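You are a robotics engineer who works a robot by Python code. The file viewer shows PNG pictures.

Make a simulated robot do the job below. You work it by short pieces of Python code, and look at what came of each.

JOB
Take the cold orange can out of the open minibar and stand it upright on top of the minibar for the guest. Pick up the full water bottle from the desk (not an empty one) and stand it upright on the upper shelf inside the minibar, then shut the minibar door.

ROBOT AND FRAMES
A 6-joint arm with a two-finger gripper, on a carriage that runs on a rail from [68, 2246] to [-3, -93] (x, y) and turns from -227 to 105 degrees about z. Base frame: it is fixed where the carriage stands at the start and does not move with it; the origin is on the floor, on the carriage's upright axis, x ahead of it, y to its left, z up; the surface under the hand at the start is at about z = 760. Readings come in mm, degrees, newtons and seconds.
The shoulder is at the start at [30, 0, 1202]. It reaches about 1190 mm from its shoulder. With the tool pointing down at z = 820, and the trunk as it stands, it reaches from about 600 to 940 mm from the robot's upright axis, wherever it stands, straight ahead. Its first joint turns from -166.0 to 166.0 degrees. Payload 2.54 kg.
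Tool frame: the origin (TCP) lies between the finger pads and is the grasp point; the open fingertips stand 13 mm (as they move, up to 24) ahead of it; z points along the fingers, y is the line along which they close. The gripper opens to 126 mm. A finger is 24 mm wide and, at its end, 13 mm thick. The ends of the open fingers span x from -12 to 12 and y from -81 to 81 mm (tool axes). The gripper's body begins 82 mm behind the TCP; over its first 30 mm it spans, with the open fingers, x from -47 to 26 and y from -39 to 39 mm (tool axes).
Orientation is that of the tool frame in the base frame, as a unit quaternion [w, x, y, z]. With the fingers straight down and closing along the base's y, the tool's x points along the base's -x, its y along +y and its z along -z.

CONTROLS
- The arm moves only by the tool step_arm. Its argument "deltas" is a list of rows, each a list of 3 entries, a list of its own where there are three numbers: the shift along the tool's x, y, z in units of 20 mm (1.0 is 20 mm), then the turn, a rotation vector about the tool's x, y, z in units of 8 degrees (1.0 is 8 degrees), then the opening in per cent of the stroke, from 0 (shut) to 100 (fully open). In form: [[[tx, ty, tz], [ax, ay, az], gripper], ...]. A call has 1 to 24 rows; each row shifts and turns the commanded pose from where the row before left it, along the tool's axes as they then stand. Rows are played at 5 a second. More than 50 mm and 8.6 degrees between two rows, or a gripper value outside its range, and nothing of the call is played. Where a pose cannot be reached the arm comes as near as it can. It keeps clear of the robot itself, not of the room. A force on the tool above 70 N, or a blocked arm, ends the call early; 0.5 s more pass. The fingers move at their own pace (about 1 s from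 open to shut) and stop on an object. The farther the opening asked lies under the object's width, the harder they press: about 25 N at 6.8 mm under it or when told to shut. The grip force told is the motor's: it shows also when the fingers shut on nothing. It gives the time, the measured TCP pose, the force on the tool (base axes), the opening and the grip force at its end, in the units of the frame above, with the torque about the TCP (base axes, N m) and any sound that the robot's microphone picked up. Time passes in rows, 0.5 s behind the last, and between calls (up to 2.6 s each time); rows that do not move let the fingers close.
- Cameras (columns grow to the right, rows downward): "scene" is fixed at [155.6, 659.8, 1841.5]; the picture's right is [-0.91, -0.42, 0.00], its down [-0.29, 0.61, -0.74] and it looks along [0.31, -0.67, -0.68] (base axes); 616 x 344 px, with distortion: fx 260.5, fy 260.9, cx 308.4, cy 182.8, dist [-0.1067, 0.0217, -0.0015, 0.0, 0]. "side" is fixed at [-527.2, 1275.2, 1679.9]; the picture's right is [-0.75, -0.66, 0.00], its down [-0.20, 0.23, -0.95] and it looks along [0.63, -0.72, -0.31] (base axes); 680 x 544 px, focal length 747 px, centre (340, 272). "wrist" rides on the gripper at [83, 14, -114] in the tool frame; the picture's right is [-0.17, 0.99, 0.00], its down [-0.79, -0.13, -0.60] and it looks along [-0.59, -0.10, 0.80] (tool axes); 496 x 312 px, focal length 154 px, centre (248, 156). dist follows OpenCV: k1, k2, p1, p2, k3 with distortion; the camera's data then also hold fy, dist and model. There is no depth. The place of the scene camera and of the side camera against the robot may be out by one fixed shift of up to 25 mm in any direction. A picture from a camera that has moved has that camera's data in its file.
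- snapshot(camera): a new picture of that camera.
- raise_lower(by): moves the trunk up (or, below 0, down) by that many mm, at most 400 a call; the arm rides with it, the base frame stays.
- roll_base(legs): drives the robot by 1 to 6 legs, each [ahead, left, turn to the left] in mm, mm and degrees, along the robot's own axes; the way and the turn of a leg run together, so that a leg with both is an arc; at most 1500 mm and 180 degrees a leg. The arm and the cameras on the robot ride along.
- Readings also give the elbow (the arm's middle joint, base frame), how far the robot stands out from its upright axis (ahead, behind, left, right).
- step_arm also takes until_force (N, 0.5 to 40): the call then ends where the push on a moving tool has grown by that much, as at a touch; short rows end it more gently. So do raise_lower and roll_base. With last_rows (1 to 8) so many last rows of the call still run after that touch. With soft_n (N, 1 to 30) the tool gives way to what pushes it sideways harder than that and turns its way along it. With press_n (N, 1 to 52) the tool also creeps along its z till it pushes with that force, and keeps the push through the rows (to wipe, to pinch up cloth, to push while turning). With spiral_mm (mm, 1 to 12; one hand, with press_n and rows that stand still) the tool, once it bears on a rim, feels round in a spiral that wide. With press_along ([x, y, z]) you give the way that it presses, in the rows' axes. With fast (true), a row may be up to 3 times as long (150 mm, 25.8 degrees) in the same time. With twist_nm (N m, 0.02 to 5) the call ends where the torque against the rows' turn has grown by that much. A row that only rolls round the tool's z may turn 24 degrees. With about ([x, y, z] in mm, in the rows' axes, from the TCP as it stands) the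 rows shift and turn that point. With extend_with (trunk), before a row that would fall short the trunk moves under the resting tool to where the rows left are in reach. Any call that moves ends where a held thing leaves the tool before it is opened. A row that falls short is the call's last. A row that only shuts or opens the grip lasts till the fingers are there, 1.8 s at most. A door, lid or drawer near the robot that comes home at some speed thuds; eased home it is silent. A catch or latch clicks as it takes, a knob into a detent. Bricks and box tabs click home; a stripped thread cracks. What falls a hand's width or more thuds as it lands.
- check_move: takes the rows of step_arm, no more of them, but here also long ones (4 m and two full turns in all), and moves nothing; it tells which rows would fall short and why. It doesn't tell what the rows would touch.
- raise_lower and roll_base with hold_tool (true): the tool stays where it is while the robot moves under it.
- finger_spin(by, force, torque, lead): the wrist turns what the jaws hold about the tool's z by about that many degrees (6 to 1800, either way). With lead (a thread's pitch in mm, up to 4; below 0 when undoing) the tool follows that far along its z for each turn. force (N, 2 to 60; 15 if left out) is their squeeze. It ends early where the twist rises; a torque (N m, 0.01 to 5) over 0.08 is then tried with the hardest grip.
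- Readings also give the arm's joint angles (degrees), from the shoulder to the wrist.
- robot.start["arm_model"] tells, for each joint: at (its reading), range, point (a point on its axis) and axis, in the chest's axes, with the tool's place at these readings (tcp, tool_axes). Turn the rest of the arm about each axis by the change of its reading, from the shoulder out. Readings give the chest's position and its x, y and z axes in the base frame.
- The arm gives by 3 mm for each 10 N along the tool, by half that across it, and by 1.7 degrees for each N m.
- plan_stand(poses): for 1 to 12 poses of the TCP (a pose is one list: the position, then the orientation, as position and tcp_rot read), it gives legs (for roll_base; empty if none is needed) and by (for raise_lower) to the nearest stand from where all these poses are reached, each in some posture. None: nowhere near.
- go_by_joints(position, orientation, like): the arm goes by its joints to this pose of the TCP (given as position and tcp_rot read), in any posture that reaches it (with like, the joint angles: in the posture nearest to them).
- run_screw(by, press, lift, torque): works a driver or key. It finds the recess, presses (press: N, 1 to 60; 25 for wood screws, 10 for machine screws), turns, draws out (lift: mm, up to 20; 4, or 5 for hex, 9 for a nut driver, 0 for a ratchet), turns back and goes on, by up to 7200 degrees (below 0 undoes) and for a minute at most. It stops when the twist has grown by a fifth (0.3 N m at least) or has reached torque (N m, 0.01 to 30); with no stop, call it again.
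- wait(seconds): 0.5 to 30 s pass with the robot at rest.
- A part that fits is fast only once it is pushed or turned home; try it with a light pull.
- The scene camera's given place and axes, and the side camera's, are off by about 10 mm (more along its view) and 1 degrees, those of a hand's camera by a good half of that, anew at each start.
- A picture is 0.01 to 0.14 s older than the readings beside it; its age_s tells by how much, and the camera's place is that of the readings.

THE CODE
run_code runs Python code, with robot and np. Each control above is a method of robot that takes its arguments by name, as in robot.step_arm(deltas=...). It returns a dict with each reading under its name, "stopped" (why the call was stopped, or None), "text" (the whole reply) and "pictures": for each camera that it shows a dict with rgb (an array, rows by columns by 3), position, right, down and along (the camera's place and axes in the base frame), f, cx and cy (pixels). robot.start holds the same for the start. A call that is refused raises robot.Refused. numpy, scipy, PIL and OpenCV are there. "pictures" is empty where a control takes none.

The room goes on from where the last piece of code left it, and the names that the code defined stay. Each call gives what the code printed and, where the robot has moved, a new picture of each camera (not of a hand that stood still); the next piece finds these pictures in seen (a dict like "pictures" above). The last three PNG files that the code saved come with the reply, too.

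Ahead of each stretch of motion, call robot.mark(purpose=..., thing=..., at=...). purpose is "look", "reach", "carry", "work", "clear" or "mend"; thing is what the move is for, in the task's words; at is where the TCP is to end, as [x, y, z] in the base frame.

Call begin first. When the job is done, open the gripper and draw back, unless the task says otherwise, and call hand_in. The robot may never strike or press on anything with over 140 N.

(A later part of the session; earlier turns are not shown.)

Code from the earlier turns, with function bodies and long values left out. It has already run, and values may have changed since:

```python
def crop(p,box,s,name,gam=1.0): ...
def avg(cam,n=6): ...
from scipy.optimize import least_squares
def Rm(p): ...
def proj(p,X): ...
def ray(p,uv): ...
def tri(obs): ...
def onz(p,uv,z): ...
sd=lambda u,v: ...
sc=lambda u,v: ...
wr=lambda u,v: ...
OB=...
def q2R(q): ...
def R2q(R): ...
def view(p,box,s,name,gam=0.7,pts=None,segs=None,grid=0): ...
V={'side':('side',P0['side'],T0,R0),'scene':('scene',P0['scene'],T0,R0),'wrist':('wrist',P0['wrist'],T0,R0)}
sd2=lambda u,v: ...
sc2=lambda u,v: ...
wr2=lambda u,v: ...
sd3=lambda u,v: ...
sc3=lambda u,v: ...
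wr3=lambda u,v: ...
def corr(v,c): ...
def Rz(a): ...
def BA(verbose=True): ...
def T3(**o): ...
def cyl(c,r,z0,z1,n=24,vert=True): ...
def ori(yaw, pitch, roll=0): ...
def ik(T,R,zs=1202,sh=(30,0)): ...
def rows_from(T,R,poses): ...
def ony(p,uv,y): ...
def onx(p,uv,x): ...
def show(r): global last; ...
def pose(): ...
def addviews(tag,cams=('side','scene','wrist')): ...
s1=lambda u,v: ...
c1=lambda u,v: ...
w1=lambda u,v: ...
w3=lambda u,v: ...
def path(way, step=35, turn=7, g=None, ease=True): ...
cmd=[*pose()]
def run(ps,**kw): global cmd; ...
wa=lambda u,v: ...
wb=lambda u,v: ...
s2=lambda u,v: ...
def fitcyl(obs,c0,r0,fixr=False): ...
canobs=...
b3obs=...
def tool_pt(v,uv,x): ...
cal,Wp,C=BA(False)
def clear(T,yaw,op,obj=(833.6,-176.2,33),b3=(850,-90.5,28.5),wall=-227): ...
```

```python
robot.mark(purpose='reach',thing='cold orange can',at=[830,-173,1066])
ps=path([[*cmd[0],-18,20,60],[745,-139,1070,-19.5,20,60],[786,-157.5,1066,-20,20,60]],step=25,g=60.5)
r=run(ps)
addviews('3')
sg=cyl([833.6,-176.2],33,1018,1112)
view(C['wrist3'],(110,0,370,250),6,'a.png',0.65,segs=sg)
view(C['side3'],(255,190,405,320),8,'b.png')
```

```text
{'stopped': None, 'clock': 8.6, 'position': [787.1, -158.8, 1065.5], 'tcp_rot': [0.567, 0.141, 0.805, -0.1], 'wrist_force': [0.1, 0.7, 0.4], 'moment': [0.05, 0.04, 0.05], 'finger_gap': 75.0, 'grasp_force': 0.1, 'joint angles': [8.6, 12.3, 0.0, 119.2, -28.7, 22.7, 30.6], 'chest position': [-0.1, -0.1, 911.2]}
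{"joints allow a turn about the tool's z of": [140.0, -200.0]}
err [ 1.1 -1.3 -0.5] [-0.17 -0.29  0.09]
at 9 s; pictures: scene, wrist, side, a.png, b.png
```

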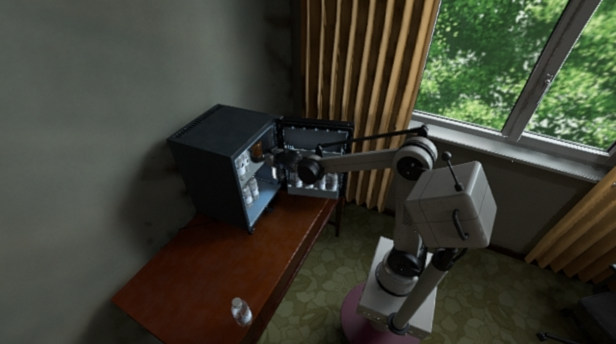

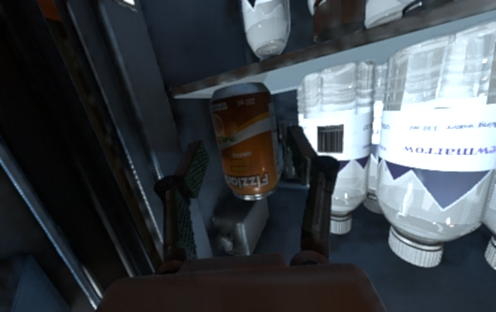

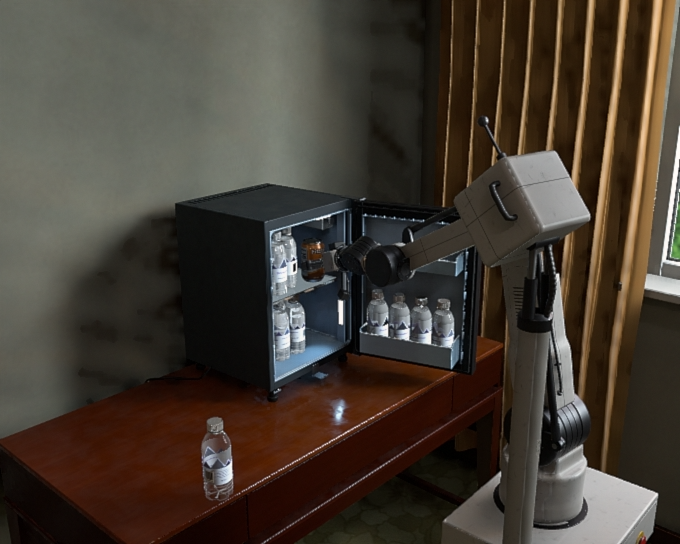

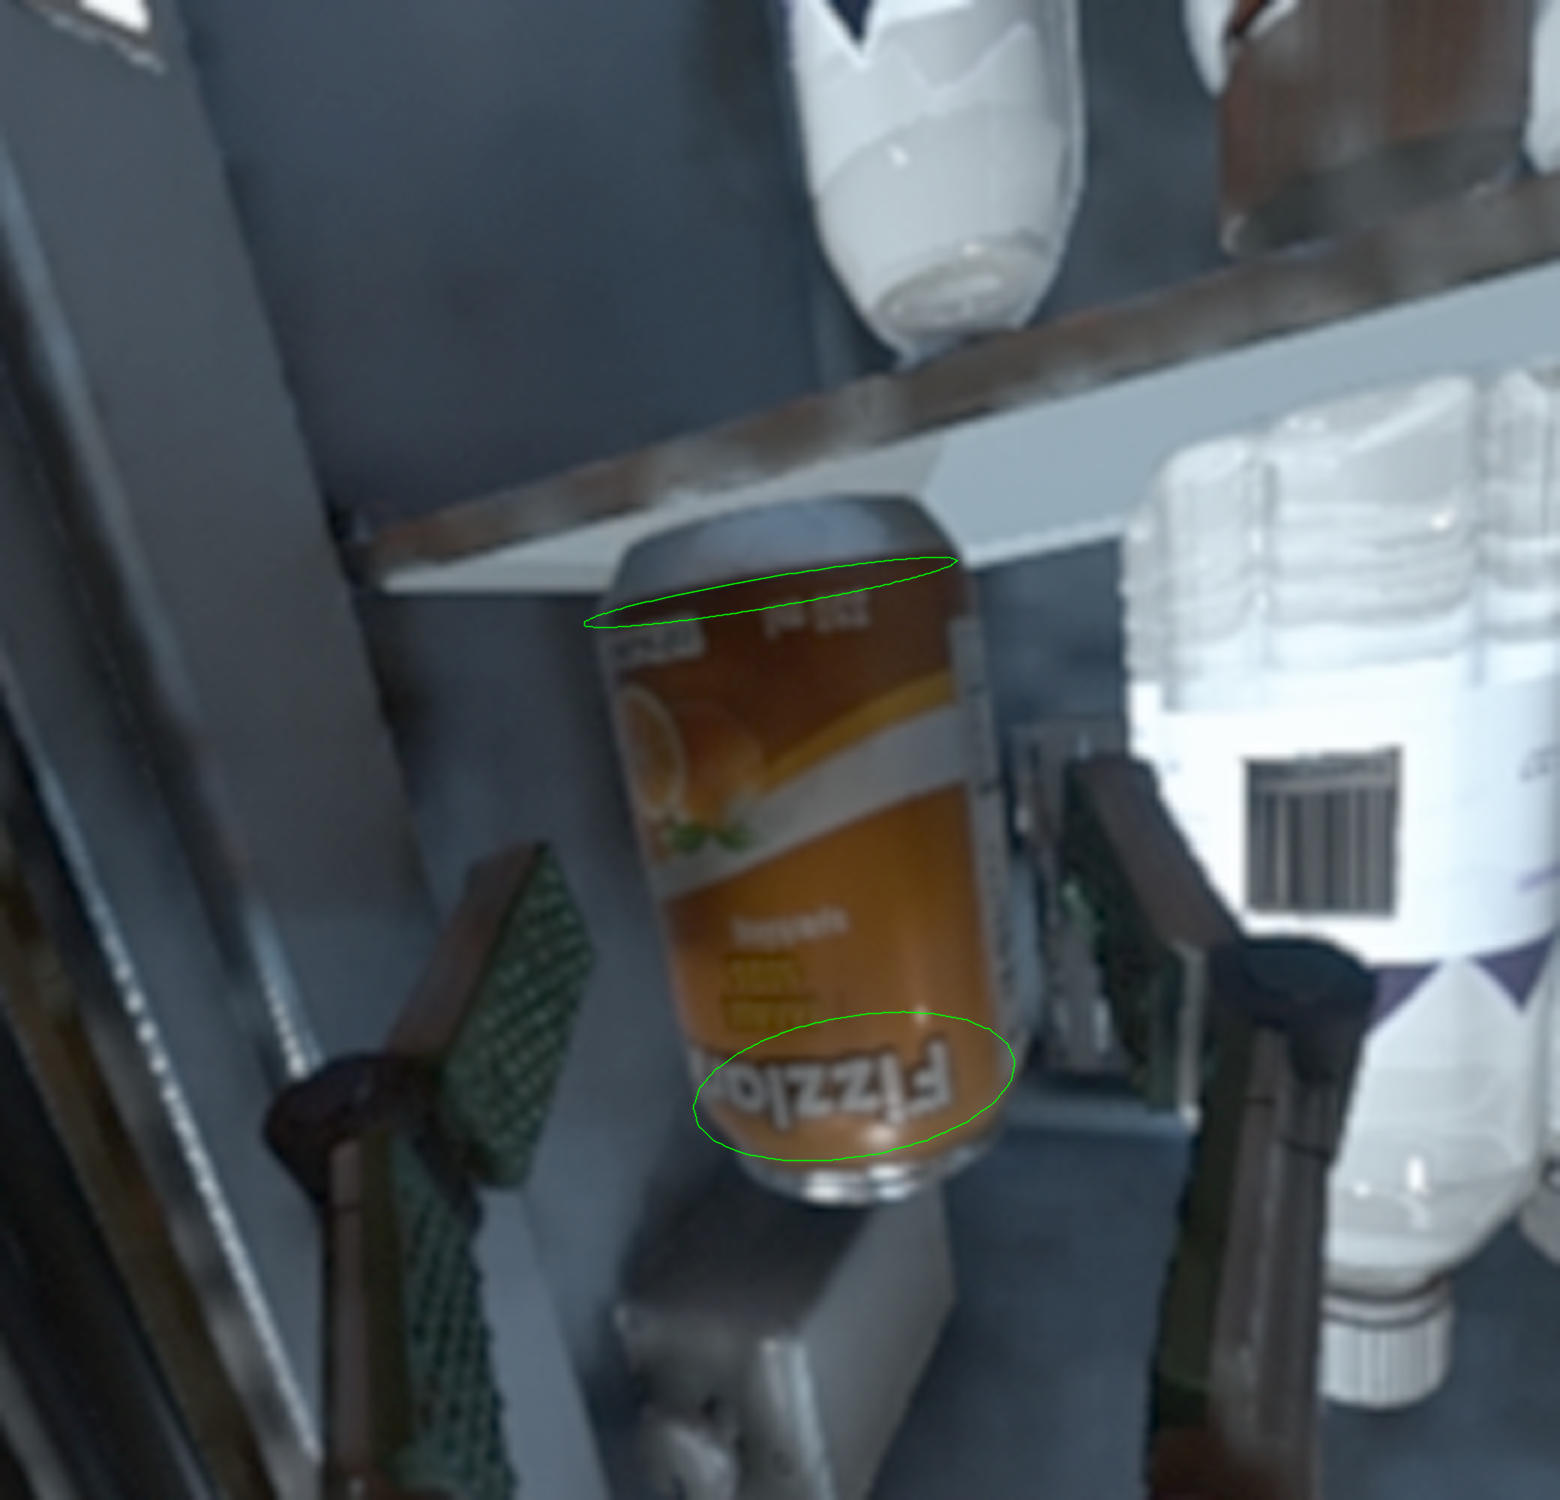

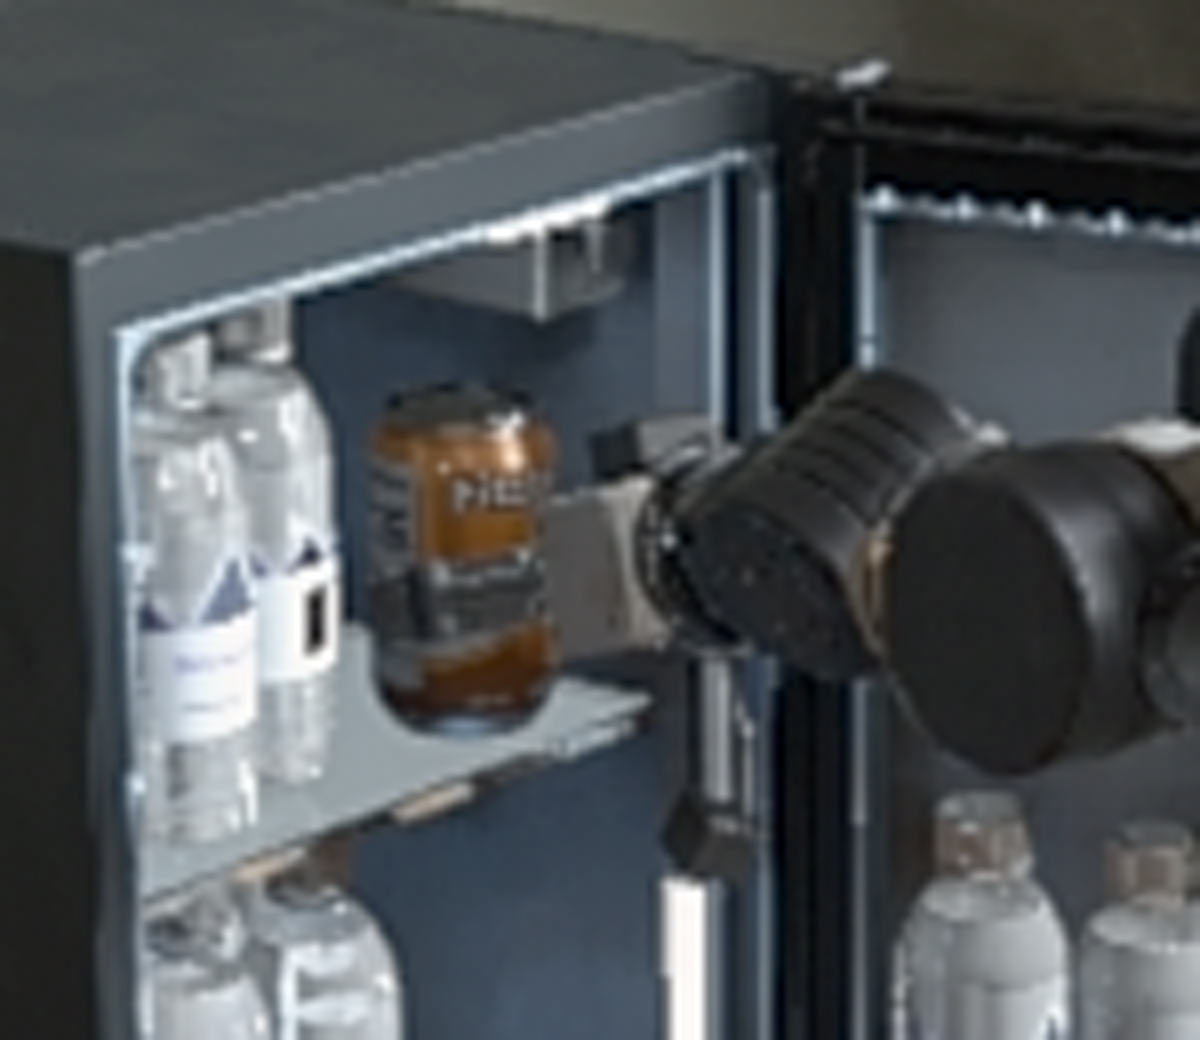

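```python
wc=lambda u,v:(110+u/6,v/6)
OB['shR']['wrist3']=wc(375,585); OB['bar3']['wrist3']=wc(1322,834); OB['thermo']['wrist3']=wc(780,1338)
cal,Wp,C=BA(False)
print(cal['wrist'].round(1),Wp['shR'].round(1),Wp['thermo'].round(1),Wp['bar3'].round(1),cal['box'].round(1))
for k in('shR','bar3','thermo'): print(k,{v:(proj(C[v],Wp[k])[0]-uv).round(1).tolist() for v,uv in OB[k].items()})
c3=[('wrist3',wc(600,640)),('wrist3',wc(692,1070)),('wrist3',wc(975,600)),('wrist3',wc(1022,1040))]
print(fitcyl(canobs+c3*2,[834,-176],33)); print(fitcyl(c3,[834,-176],33,True))
print('thermo side',onz(C['wrist3'],wc(937,1185),Wp['thermo'][2]).round(1),'right',onz(C['wrist3'],wc(615,1310),Wp['thermo'][2]).round(1))
def vline(obs):
    A=[];b=[]
    for v,uv in obs:
        d=ray(C[v],uv)[:2]; n=np.array([-d[1],d[0]])/np.linalg.norm(d); A.append(n); b.append(n@C[v]['position'][:2])
    x=np.linalg.lstsq(np.array(A),np.array(b),rcond=None)[0]; return x.round(1),(np.array(A)@x-b).round(1)
print('rib back',vline([('wrist3',wc(345,560)),('wrist3',wc(430,900)),('wrist2',wa(350,243)),('wrist2',wa(420,550)),('side',sd2(820,600))]))
print('rib front',vline([('wrist3',wc(300,1060)),('wrist2',wa(288,400)),('side',sd2(897,600))]))
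print(tool_pt('wrist3',wc(548,843),11.4),tool_pt('wrist3',wc(1068,762),11.4))
```

```text
[-5.9  2.2  8.7 -0.1  0.1  0.3] [ 796.5 -228.5 1007.6] [ 804.1 -186.2 1153.8] [ 824.   -91.3 1065.6] [ 737.7   97.3 1241.7    1.4  330.1  346.5  447. ]
shR {'side': [-0.3, 0.2], 'scene': [-0.8, 0.5], 'wrist': [0.9, 0.6], 'wrist2': [-0.1, -0.3], 'wrist3': [-0.2, 0.4]}
bar3 {'side': [0.3, -0.3], 'scene': [0.2, -0.0], 'wrist': [-0.2, 0.1], 'wrist1': [-0.4, -0.0], 'wrist2': [1.4, -0.1], 'wrist3': [-0.2, -0.1]}
thermo {'side': [0.5, 0.0], 'wrist2': [-0.3, 0.2], 'wrist3': [0.4, -0.2]}
(array([ 832. , -173.9,   32.6]), array([ 1.4,  1.7, -1.1, -0.8,  1.1,  0.2,  1.3,  0.2, -0.3, -1.4, -1.6, -1.1, -0.5,  0.8,  0.5, -1.1, -0.5,  0.8,  0.5, -0. ]))
(array([ 834.6, -174.3,   33. ]), array([-0.3,  0.3,  0.2, -0.2,  0. ]))
thermo side [ 859.6 -171.2 1153.8] right [ 803.7 -226.  1153.8]
rib back (array([ 792.6, -230.1]), array([-1. ,  1.2, -0.7,  0.8, -0.3]))
rib front (array([ 753.6, -219.4]), array([ 0.5,  0.8, -1.3]))
[ 11.4 -35.6  15.1] [11.4 41.3 15. ]
at 9 s; pictures: none, as the robot has not moved
```

```python
s=robot.snapshot(camera='wrist'); print(s['text']); print({k:v for k,v in s.items() if k not in('pictures','text')})
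for v in('wrist','wrist1','wrist2','wrist3'):
    _,p,T,R=V[v]; print(v,(R.T@(p['position']-T)).round(1),(R.T@p['along']).round(4),(R.T@p['right']).round(4))
p=last['pictures'].get('wrist'); 
if p: print(p['position'],V['wrist3'][1]['position'],s['pictures']['wrist']['position'])
```

```text
taken
{'stopped': None, 'taken': ''}
wrist [  83.7   14.  -113.7] [-0.5897 -0.1001  0.8014] [-0.1662  0.9861  0.001 ]
wrist1 [  82.6   14.6 -115.5] [-0.5902 -0.0995  0.8011] [-0.1659  0.9862  0.0002]
wrist2 [  81.8   12.  -113.9] [-0.588  -0.0988  0.8028] [-0.165   0.9863  0.0006]
wrist3 [  80.2   15.  -113.3] [-0.5869 -0.0966  0.8038] [-0.1653  0.9862 -0.0023]
at 9 s; pictures: none, as the robot has not moved
```

```python
print(seen['wrist']['position'] if 'wrist' in seen else None, s['pictures']['wrist']['position'],V['wrist3'][1]['position'])
r=robot.wait(seconds=0.5); show(r)
p=robot.snapshot(camera='wrist')['pictures']['wrist']; T,R=pose()
print(p['position'],(R.T@(p['position']-T)).round(1),(R.T@p['along']).round(4),(R.T@p['right']).round(4))
```

```text
[ 666.5  -99.2 1028.1] [ 666.5  -99.2 1028.1] [ 666.5  -99.2 1028.1]
{'stopped': None, 'clock': 9.1, 'position': [786.9, -158.7, 1065.5], 'tcp_rot': [0.566, 0.14, 0.806, -0.099], 'wrist_force': [-0.2, -0.5, -0.1], 'moment': [0.02, 0.01, 0.05], 'finger_gap': 75.0, 'grasp_force': 0.0, 'joint angles': [8.6, 12.3, 0.0, 119.3, -28.7, 22.6, 30.6], 'chest position': [-0.1, -0.1, 911.2]}
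{'mean force': [0.25, -0.06, 0.26]}
[ 666.3  -99.1 1028.1] [  80.5   15.4 -113. ] [-0.5894 -0.0994  0.8016] [-0.1664  0.9861 -0.0002]
at 9 s; pictures: scene, wrist, side
```

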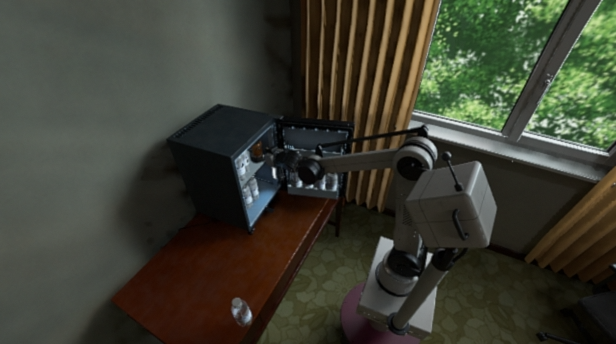

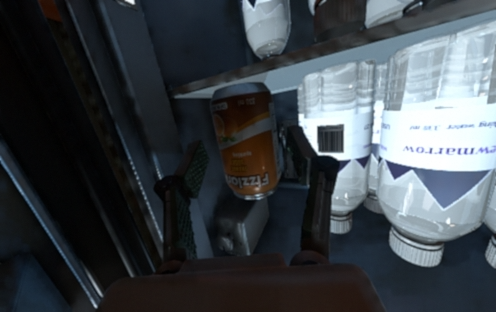

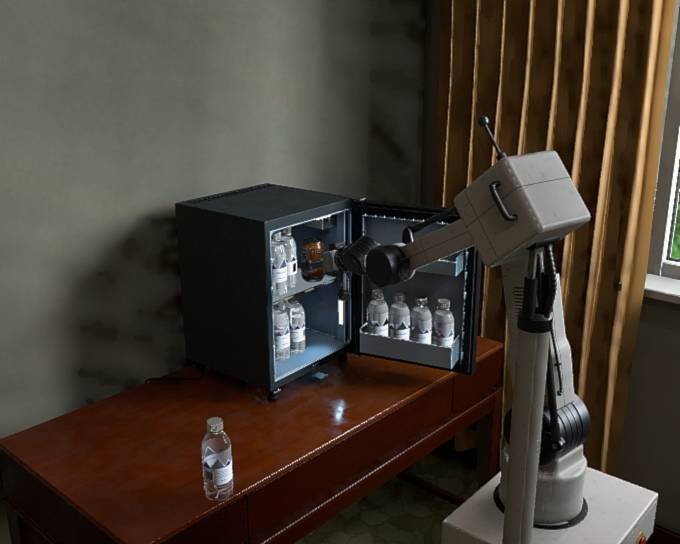

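```python
a=np.array([np.cos(np.radians(-20)),np.sin(np.radians(-20)),0]); n=np.array([-a[1],a[0],0])
Tg=cmd[0]+47*a+1.0*n
robot.mark(purpose='reach',thing='cold orange can',at=Tg.round().tolist())
T=cmd[0].copy()
r=run([(T+f*(Tg-T),ori(-20,20),60.5) for f in(.25,.5,.75,1)],until_force=6)
if not r['stopped']:
    r=run([(Tg-1.5*n,ori(-20,20),45),(Tg-1.5*n,ori(-20,20),45)])
addviews('4',('wrist','side'))
view(C['wrist4'],(90,0,390,280),5,'a.png',0.65)
view(C['side4'],(255,190,405,320),8,'b.png')
```

```text
{'stopped': None, 'clock': 11.4, 'position': [831.6, -171.6, 1066.5], 'tcp_rot': [0.567, 0.14, 0.805, -0.1], 'wrist_force': [0.8, 0.3, -0.5], 'moment': [-0.02, 0.02, 0.01], 'finger_gap': 75.0, 'grasp_force': 0.1, 'joint angles': [9.3, 17.5, 0.0, 117.6, -27.2, 22.3, 28.9], 'chest position': [-0.1, -0.1, 911.2]}
{"joints allow a turn about the tool's z of": [140.0, -200.0]}
err [1.1 1.  0.5] [-0.24 -0.28  0.18]
{'stopped': None, 'clock': 12.3, 'position': [830.9, -173.9, 1065.9], 'tcp_rot': [0.567, 0.14, 0.805, -0.1], 'wrist_force': [0.1, 0.3, 0.0], 'moment': [-0.05, 0.0, 0.02], 'finger_gap': 62.3, 'grasp_force': 17.5, 'joint angles': [9.4, 17.5, 0.0, 117.8, -26.9, 22.2, 28.5], 'chest position': [-0.1, -0.1, 911.2]}
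{"joints allow a turn about the tool's z of": [140.0, -200.0]}
err [ 0.9  0.1 -0.1] [-0.24 -0.28  0.18]
at 12 s; pictures: scene, wrist, side, a.png, b.png
```

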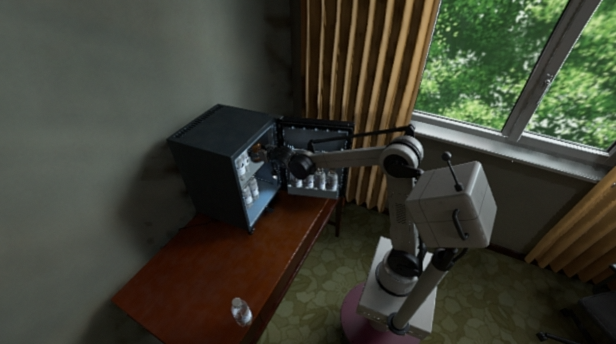

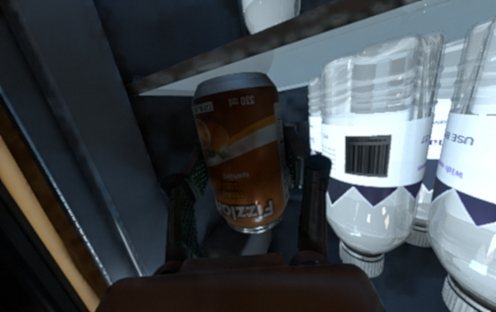

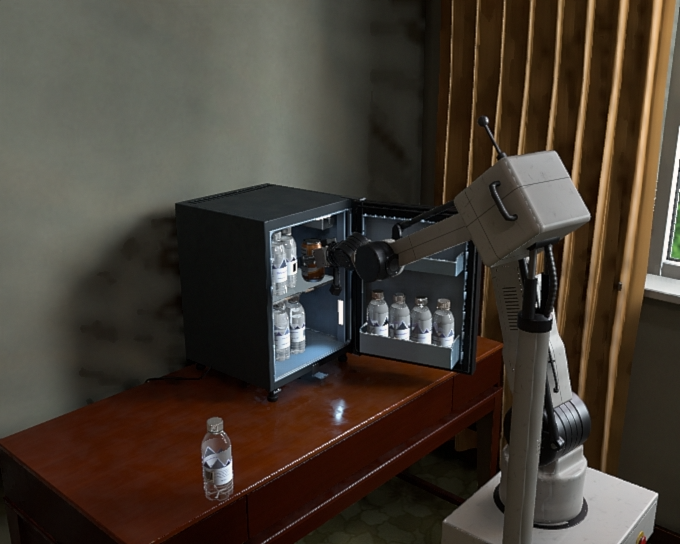

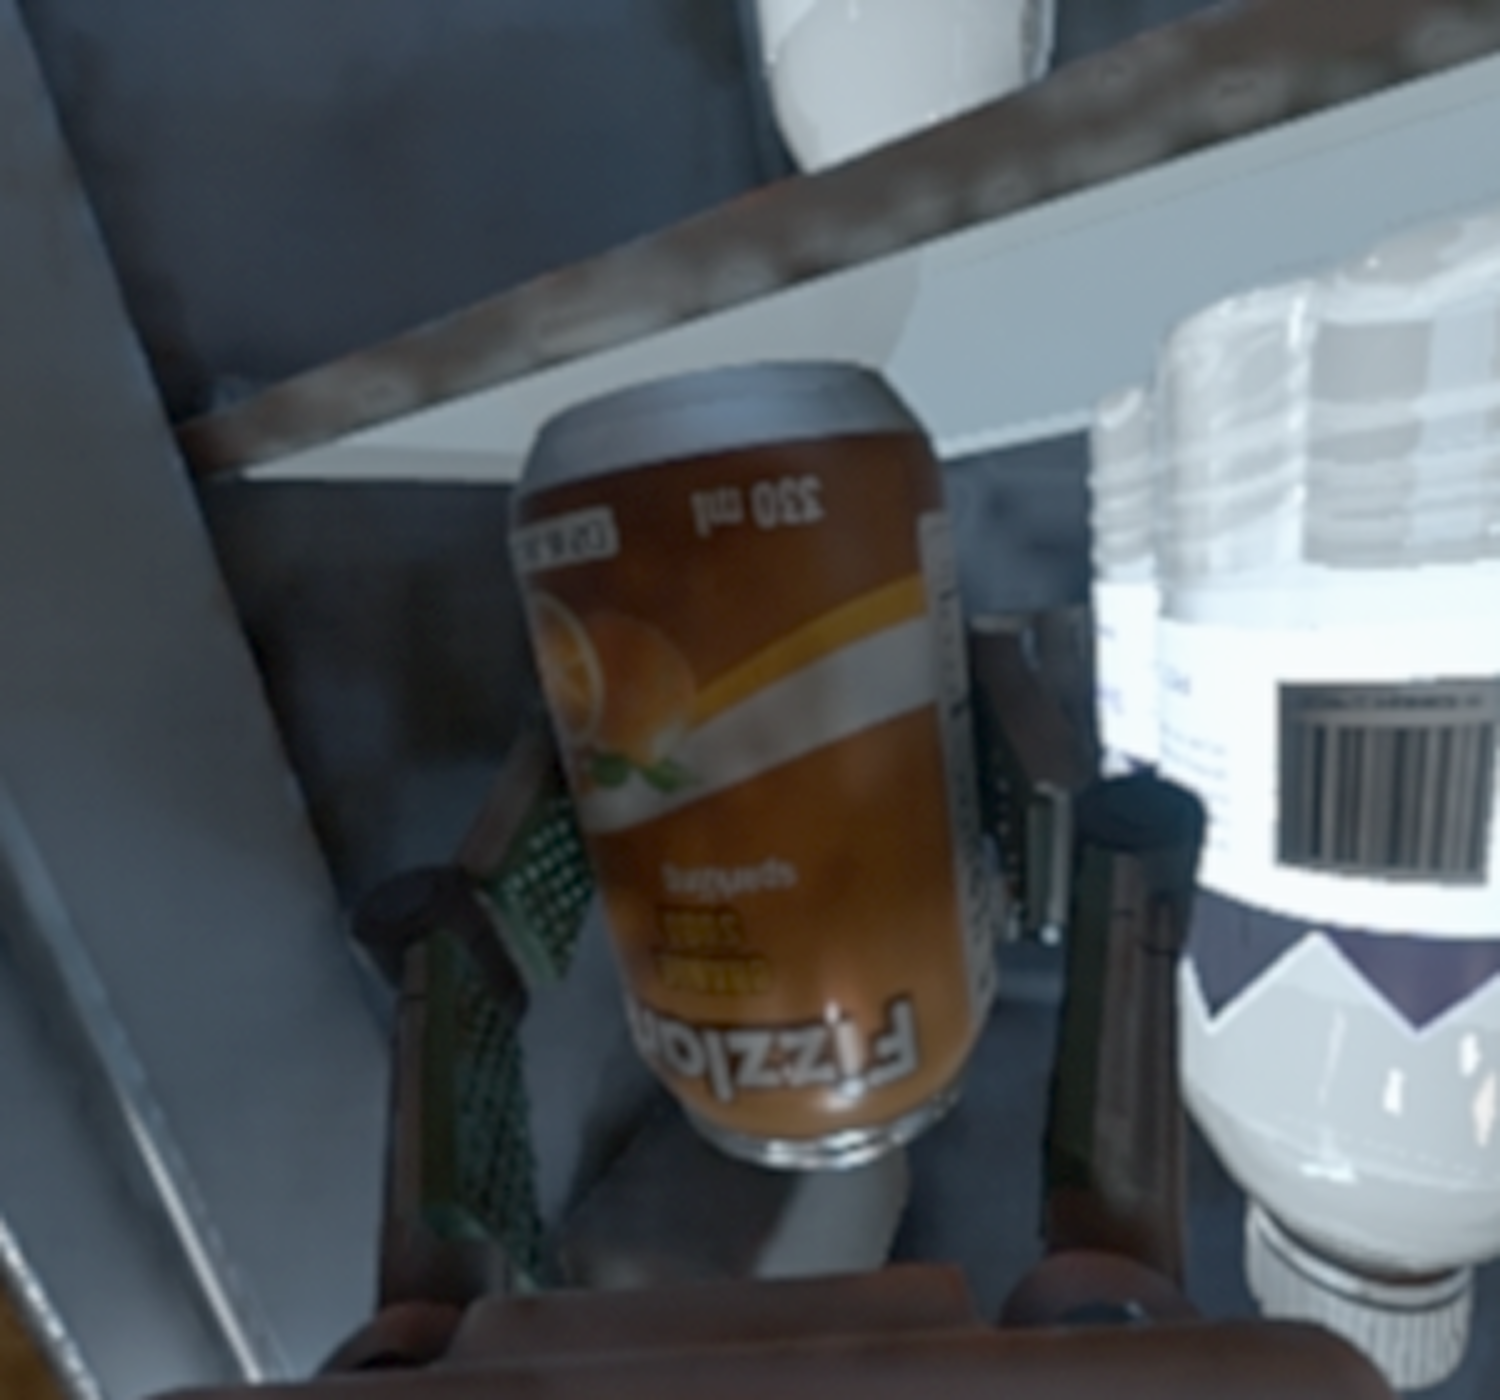

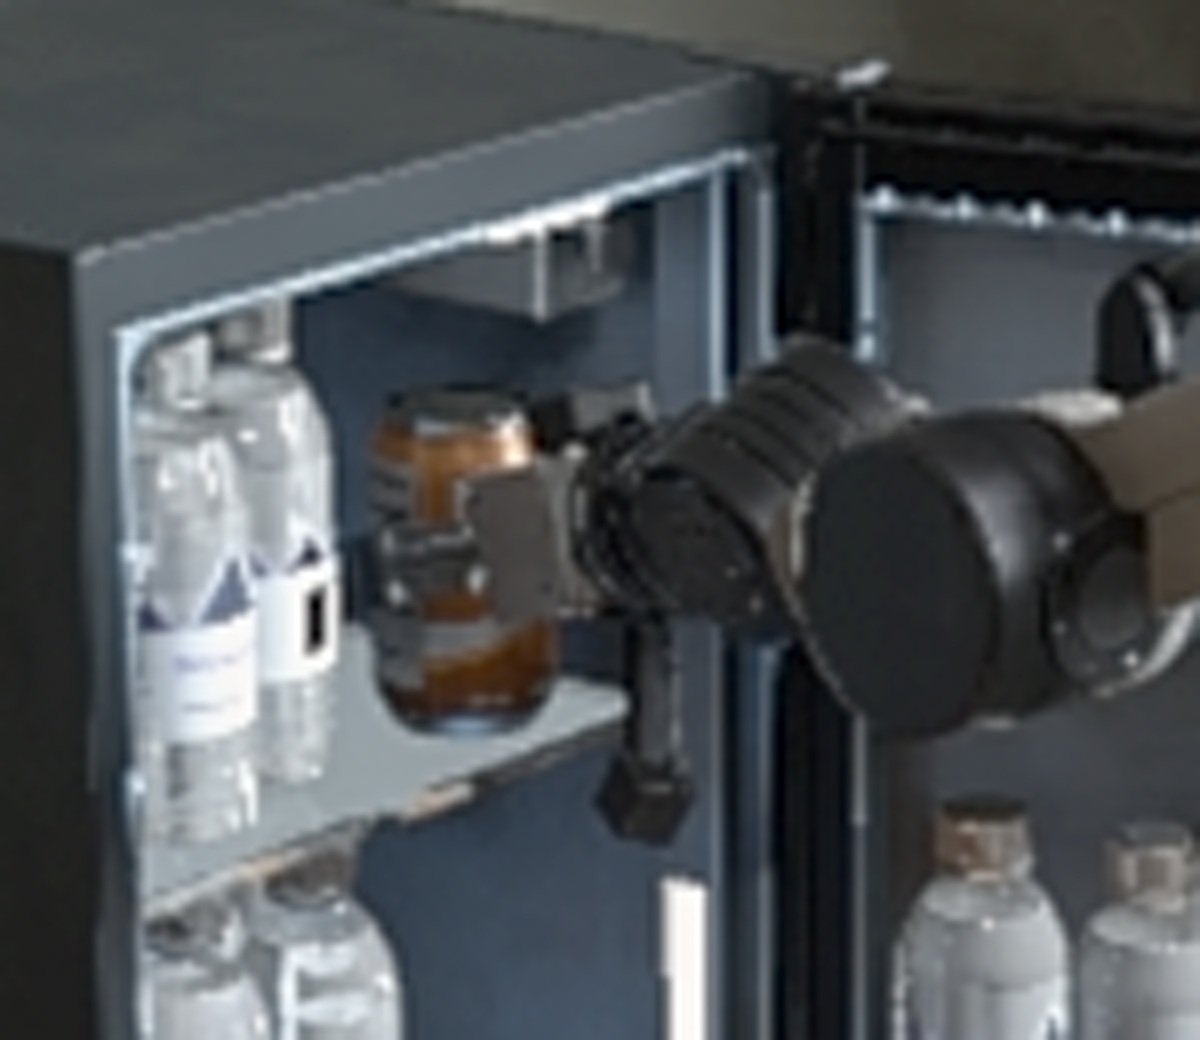

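```python
robot.mark(purpose='carry',thing='cold orange can',at=[822,-80,1300])
T=cmd[0].copy(); g=43
ps=[(T+[-1,1,5],ori(-20,20),g),(T+[-6,4,10],ori(-20,20),g),(T+[-20,10,12],ori(-20,20),g),(T+[-42,19,12],ori(-20,20),g)]
ps+=path([[*ps[-1][0],-20,20,g],[735,-128,1084,-19,20,g],[688,-103,1125,-16,20,g],[678,-90,1220,-12,20,g],[690,-83,1305,-9,20,g],[740,-81,1328,-7,20,g],[795,-80,1322,-6,20,g]],step=33,ease=False)
ps+=[(np.array([814,-80,1315.]),ori(-6,20),g),(np.array([822,-80,1308.]),ori(-6,20),g)]
print(len(ps),[p[0].round().tolist() for p in ps])
print(robot.check_move(deltas=rows_from(cmd[0],cmd[1],ps))['text'])
r=run(ps)
addviews('5')
view(C['side5'],(170,110,420,260),6,'a.png')
```

```text
19 [[829.0, -173.0, 1071.0], [824.0, -170.0, 1076.0], [810.0, -164.0, 1078.0], [788.0, -155.0, 1078.0], [759.0, -140.0, 1080.0], [730.0, -126.0, 1085.0], [705.0, -113.0, 1101.0], [688.0, -103.0, 1126.0], [682.0, -97.0, 1158.0], [679.0, -93.0, 1190.0], [678.0, -90.0, 1223.0], [680.0, -87.0, 1255.0], [685.0, -84.0, 1288.0], [700.0, -82.0, 1315.0], [730.0, -81.0, 1327.0], [763.0, -80.0, 1328.0], [795.0, -80.0, 1322.0], [814.0, -80.0, 1315.0], [822.0, -80.0, 1308.0]]
every row is in reach
{'stopped': None, 'clock': 16.6, 'position': [822.1, -78.6, 1309.0], 'tcp_rot': [0.573, 0.042, 0.818, -0.029], 'wrist_force': [0.3, 0.3, -3.2], 'moment': [0.02, 0.01, 0.03], 'finger_gap': 62.0, 'grasp_force': 24.7, 'joint angles': [5.5, 8.2, 0.0, 85.1, -0.9, 19.9, 1.0], 'chest position': [0.1, -0.1, 911.2]}
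{"joints allow a turn about the tool's z of": [170.0, -170.0]}
err [0.1 1.4 1. ] [ 0.04 -0.02  0.15]
at 17 s; pictures: scene, wrist, side, a.png
```

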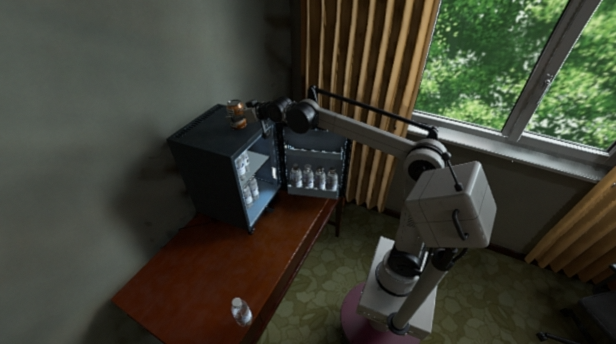

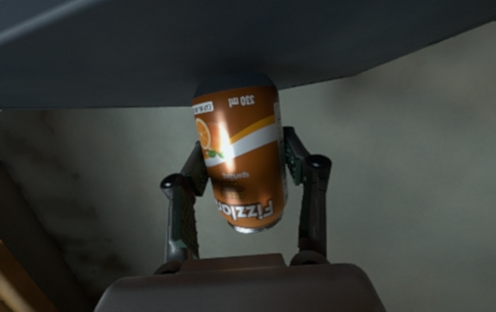

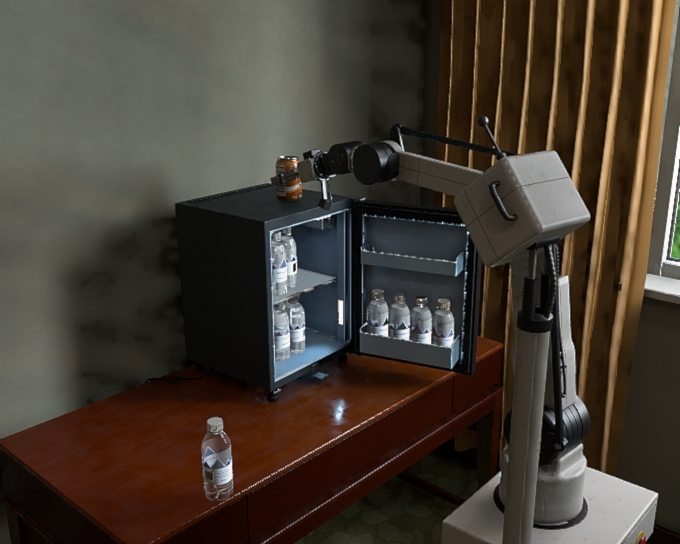

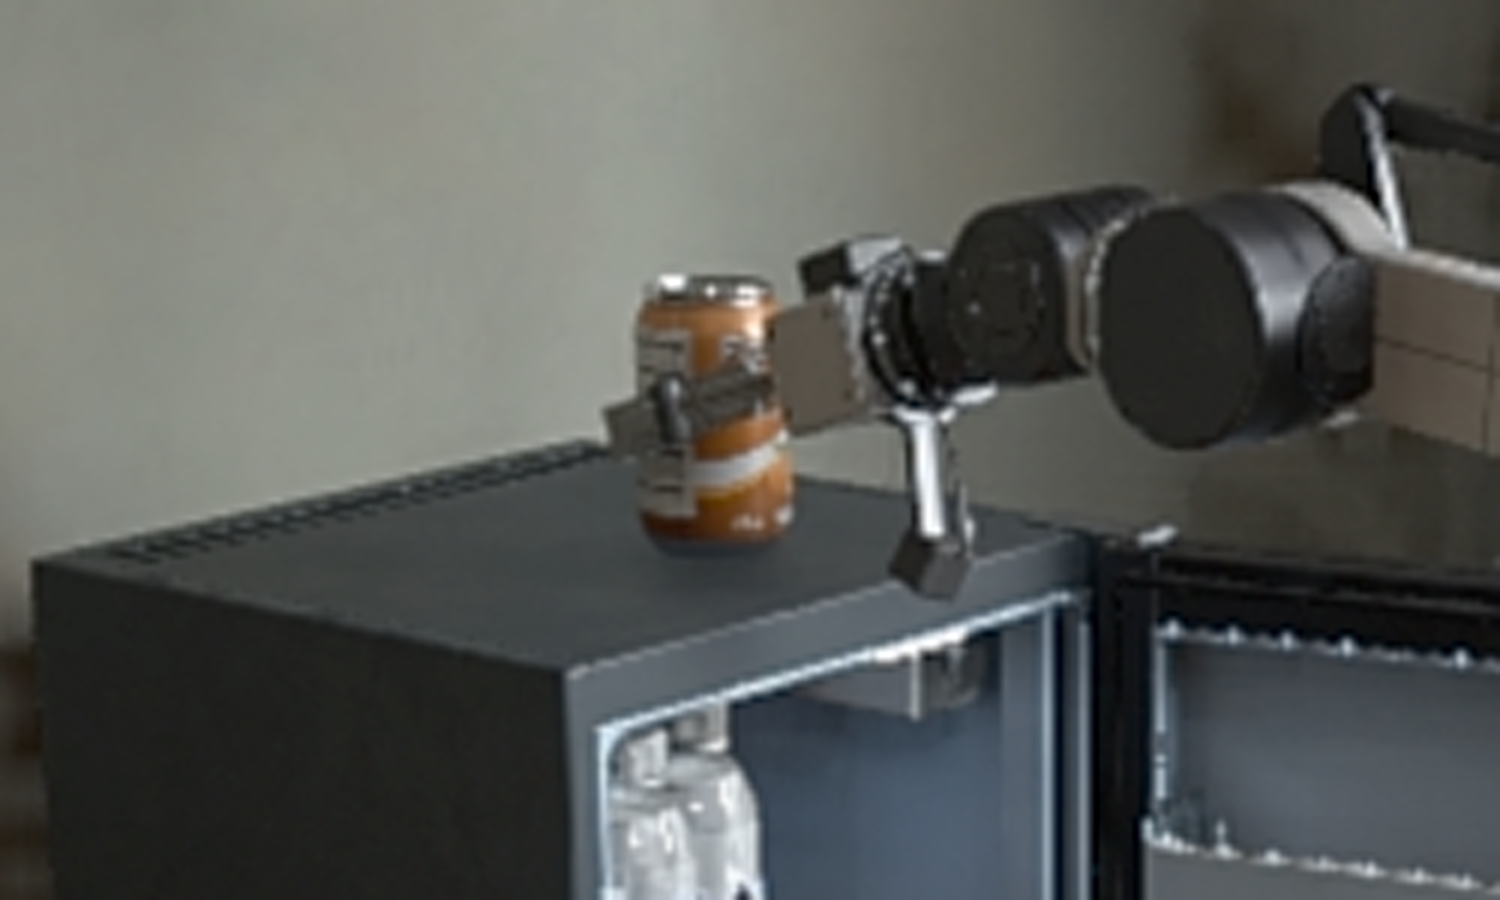

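```python
robot.mark(purpose='carry',thing='cold orange can',at=[822,-80,1299])
T=cmd[0].copy()
r=run([(T-[0,0,d],ori(-6,20),43) for d in(3,5.5,7.5,9,10.5,12,13.5,15,16.5)],until_force=3)
print(r['text'])
```

```text
{'stopped': "stopped in row 5: the force on the tool changed by as much as was asked; the commanded pose now lies on the row's line, as far along as the tool got", 'clock': 18.0, 'position': [821.2, -79.1, 1301.8], 'tcp_rot': [0.573, 0.042, 0.818, -0.029], 'wrist_force': [-0.9, -0.8, -3.4], 'moment': [0.03, 0.01, 0.0], 'finger_gap': 62.0, 'grasp_force': 23.9, 'joint angles': [5.6, 8.0, 0.0, 86.0, -0.7, 20.0, 0.8], 'chest position': [0.1, -0.1, 911.2]}
{"joints allow a turn about the tool's z of": [170.0, -170.0], 'stopped in row 5': "the force on the tool changed by as much as was asked; the commanded pose now lies on the row's line, as far along as the tool got"}
err [-0.8  0.9 10.3] [ 0.04 -0.02  0.15]
clock: 18.0
position: [821.2, -79.1, 1301.8]
tcp_rot: [0.573, 0.042, 0.818, -0.029]
wrist_force: [-0.9, -0.8, -3.4]
moment: [0.03, 0.01, 0.0]
finger_gap: 62.0
grasp_force: 23.9
joint angles: [5.6, 8.0, 0.0, 86.0, -0.7, 20.0, 0.8]
elbow: [93.0, -5.5, 1353.1]
joints allow a turn about the tool's z of: [170.0, -170.0]
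trunk travel left (down, up): [-132.0, 358.0]
robot x, y, heading: [-2.8, -0.2, 0.1]
stands out: [853.0, 238.0, 2480.0, 327.0]
chest position: [0.1, -0.1, 911.2]
chest axes: [[1.0, -0.0001, -0.0002], [0.0001, 1.0, 0.0], [0.0002, 0.0, 1.0]]
stopped in row 5: the force on the tool changed by as much as was asked; the commanded pose now lies on the row's line, as far along as the tool got
at 18 s; pictures: scene, wrist, side
```

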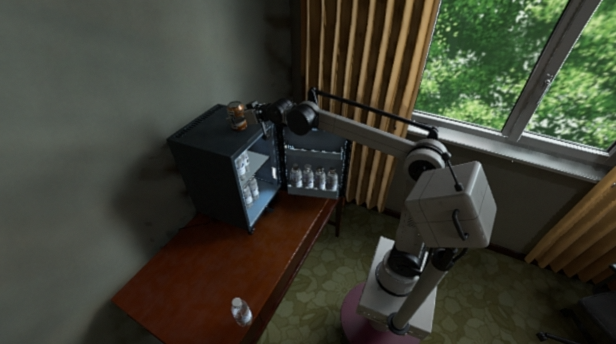

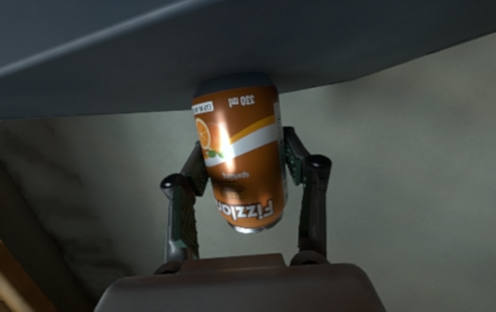

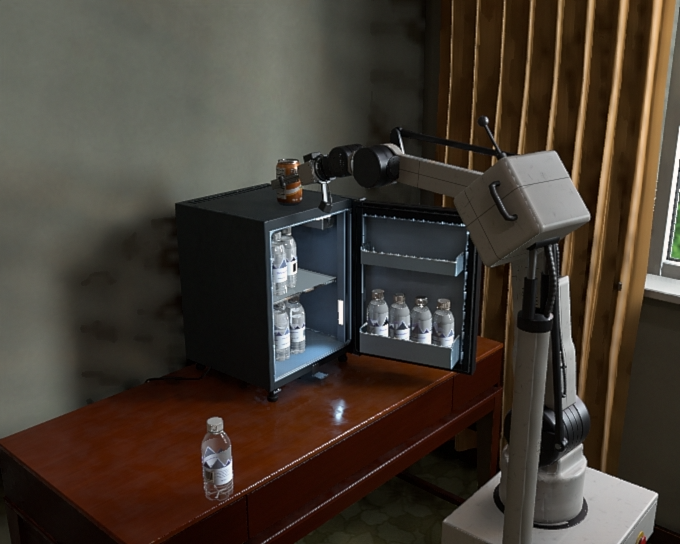

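```python
T=cmd[0].copy(); cmd[1]=ori(-6,20); g=72
bot=np.array([532,447.5,828.]); yb=62; ab=np.array([np.cos(np.radians(yb)),np.sin(np.radians(yb)),0])
ps1=[(T-[0,0,1.2],ori(-6,20),43),(T-[0,0,1.2],ori(-6,20),g),(T+[-10,1,0],ori(-6,20),g),(T+[-32,3.3,4],ori(-6,20),g),(T+[-62,6.5,9],ori(-6,20),g),(T+[-90,10,10],ori(-5,20),g)]
ps2=path([[*ps1[-1][0],-5,20,g],[660,-25,1275,3,20,g],[560,120,1090,30,20,g],[490,280,905,55,20,g],[*(bot-85*ab+[0,0,10]),yb,20,g]],step=45)
for p in ps2: print(p[0].round(),ik(p[0],p[1],911))
print(len(ps2))
c=robot.check_move(deltas=rows_from(cmd[0],cmd[1],[ps1[-1]]+ps2+[(bot,ori(yb,20),g)]))['text']; print(c)
if c.startswith('every'):
    robot.mark(purpose='clear',thing='cold orange can',at=ps1[-1][0].round().tolist())
    r=run(ps1)
    if not r['stopped'] and r['finger_gap']>80:
        robot.mark(purpose='reach',thing='full water bottle',at=bot.tolist())
        r=run(ps2)
    addviews('6')
    view(C['wrist6'],(110,0,370,280),5,'a.png',0.8,segs=cyl(bot,28.9,800,840)+cyl(bot,15,914,929))
```

```text
[ 719.  -62. 1307.] [ 6. -5. 86.  6. 20. -6.]
[ 694.  -49. 1297.] [  6.  -9.  87.  12.  20. -12.]
[ 661.  -26. 1276.] [  5. -13.  89.  21.  21. -22.]
[ 637.   -1. 1249.] [  4. -16.  92.  30.  23. -32.]
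[ 617.   24. 1217.] [  4. -18.  95.  37.  25. -40.]
[ 600.   49. 1184.] [  3. -19. 100.  43.  28. -46.]
[ 585.   74. 1150.] [  1. -20. 104.  47.  30. -51.]
[ 571.  100. 1115.] [ -0. -19. 109.  51.  33. -55.]
[ 556.  126. 1082.] [ -2. -18. 115.  53.  35. -58.]
[ 541.  153. 1049.] [ -4. -16. 121.  55.  37. -61.]
[ 525.  179. 1016.] [ -6. -13. 127.  57.  39. -63.]
[510. 206. 983.] [ -9.  -9. 134.  58.  41. -65.]
[498. 234. 951.] [-12.  -3. 142.  59.  42. -66.]
[491. 265. 919.] [-15.   4. 150.  60.  43. -67.]
[490. 299. 889.] [-19.  12. 157.  60.  42. -67.]
[490. 335. 863.] [-22.  19. 161.  59.  42. -66.]
[491. 360. 846.] [-25.  23. 164.  58.  41. -65.]
[492. 372. 838.] [-26.  25. 164.  58.  40. -65.]
18
every row is in reach
{'stopped': None, 'clock': 20.1, 'position': [730.4, -69.7, 1314.6], 'tcp_rot': [0.574, 0.038, 0.818, -0.027], 'wrist_force': [1.2, -0.6, -0.4], 'moment': [-0.01, -0.01, -0.01], 'finger_gap': 89.1, 'grasp_force': 0.1, 'joint angles': [5.8, -3.7, 0.0, 84.8, 1.7, 19.8, -1.9], 'chest position': [-0.0, -0.1, 911.2]}
{"joints allow a turn about the tool's z of": [170.0, -170.0]}
err [-0.8 -0.6  2.8] [-0.04 -0.11 -0.34]
{'stopped': None, 'clock': 24.2, 'position': [492.5, 372.0, 838.9], 'tcp_rot': [0.493, -0.42, 0.702, 0.296], 'wrist_force': [-0.5, 0.0, 0.5], 'moment': [-0.01, 0.01, 0.01], 'finger_gap': 89.1, 'grasp_force': 0.0, 'joint angles': [-26.2, 25.1, 0.0, 164.6, 58.2, 40.1, -64.5], 'chest position': [-0.1, -0.1, 911.2]}
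{"joints allow a turn about the tool's z of": [230.0, -100.0]}
err [ 0.4 -0.4  0.9] [ 0.22 -0.02 -0.16]
at 24 s; pictures: scene, wrist, side, a.png
```

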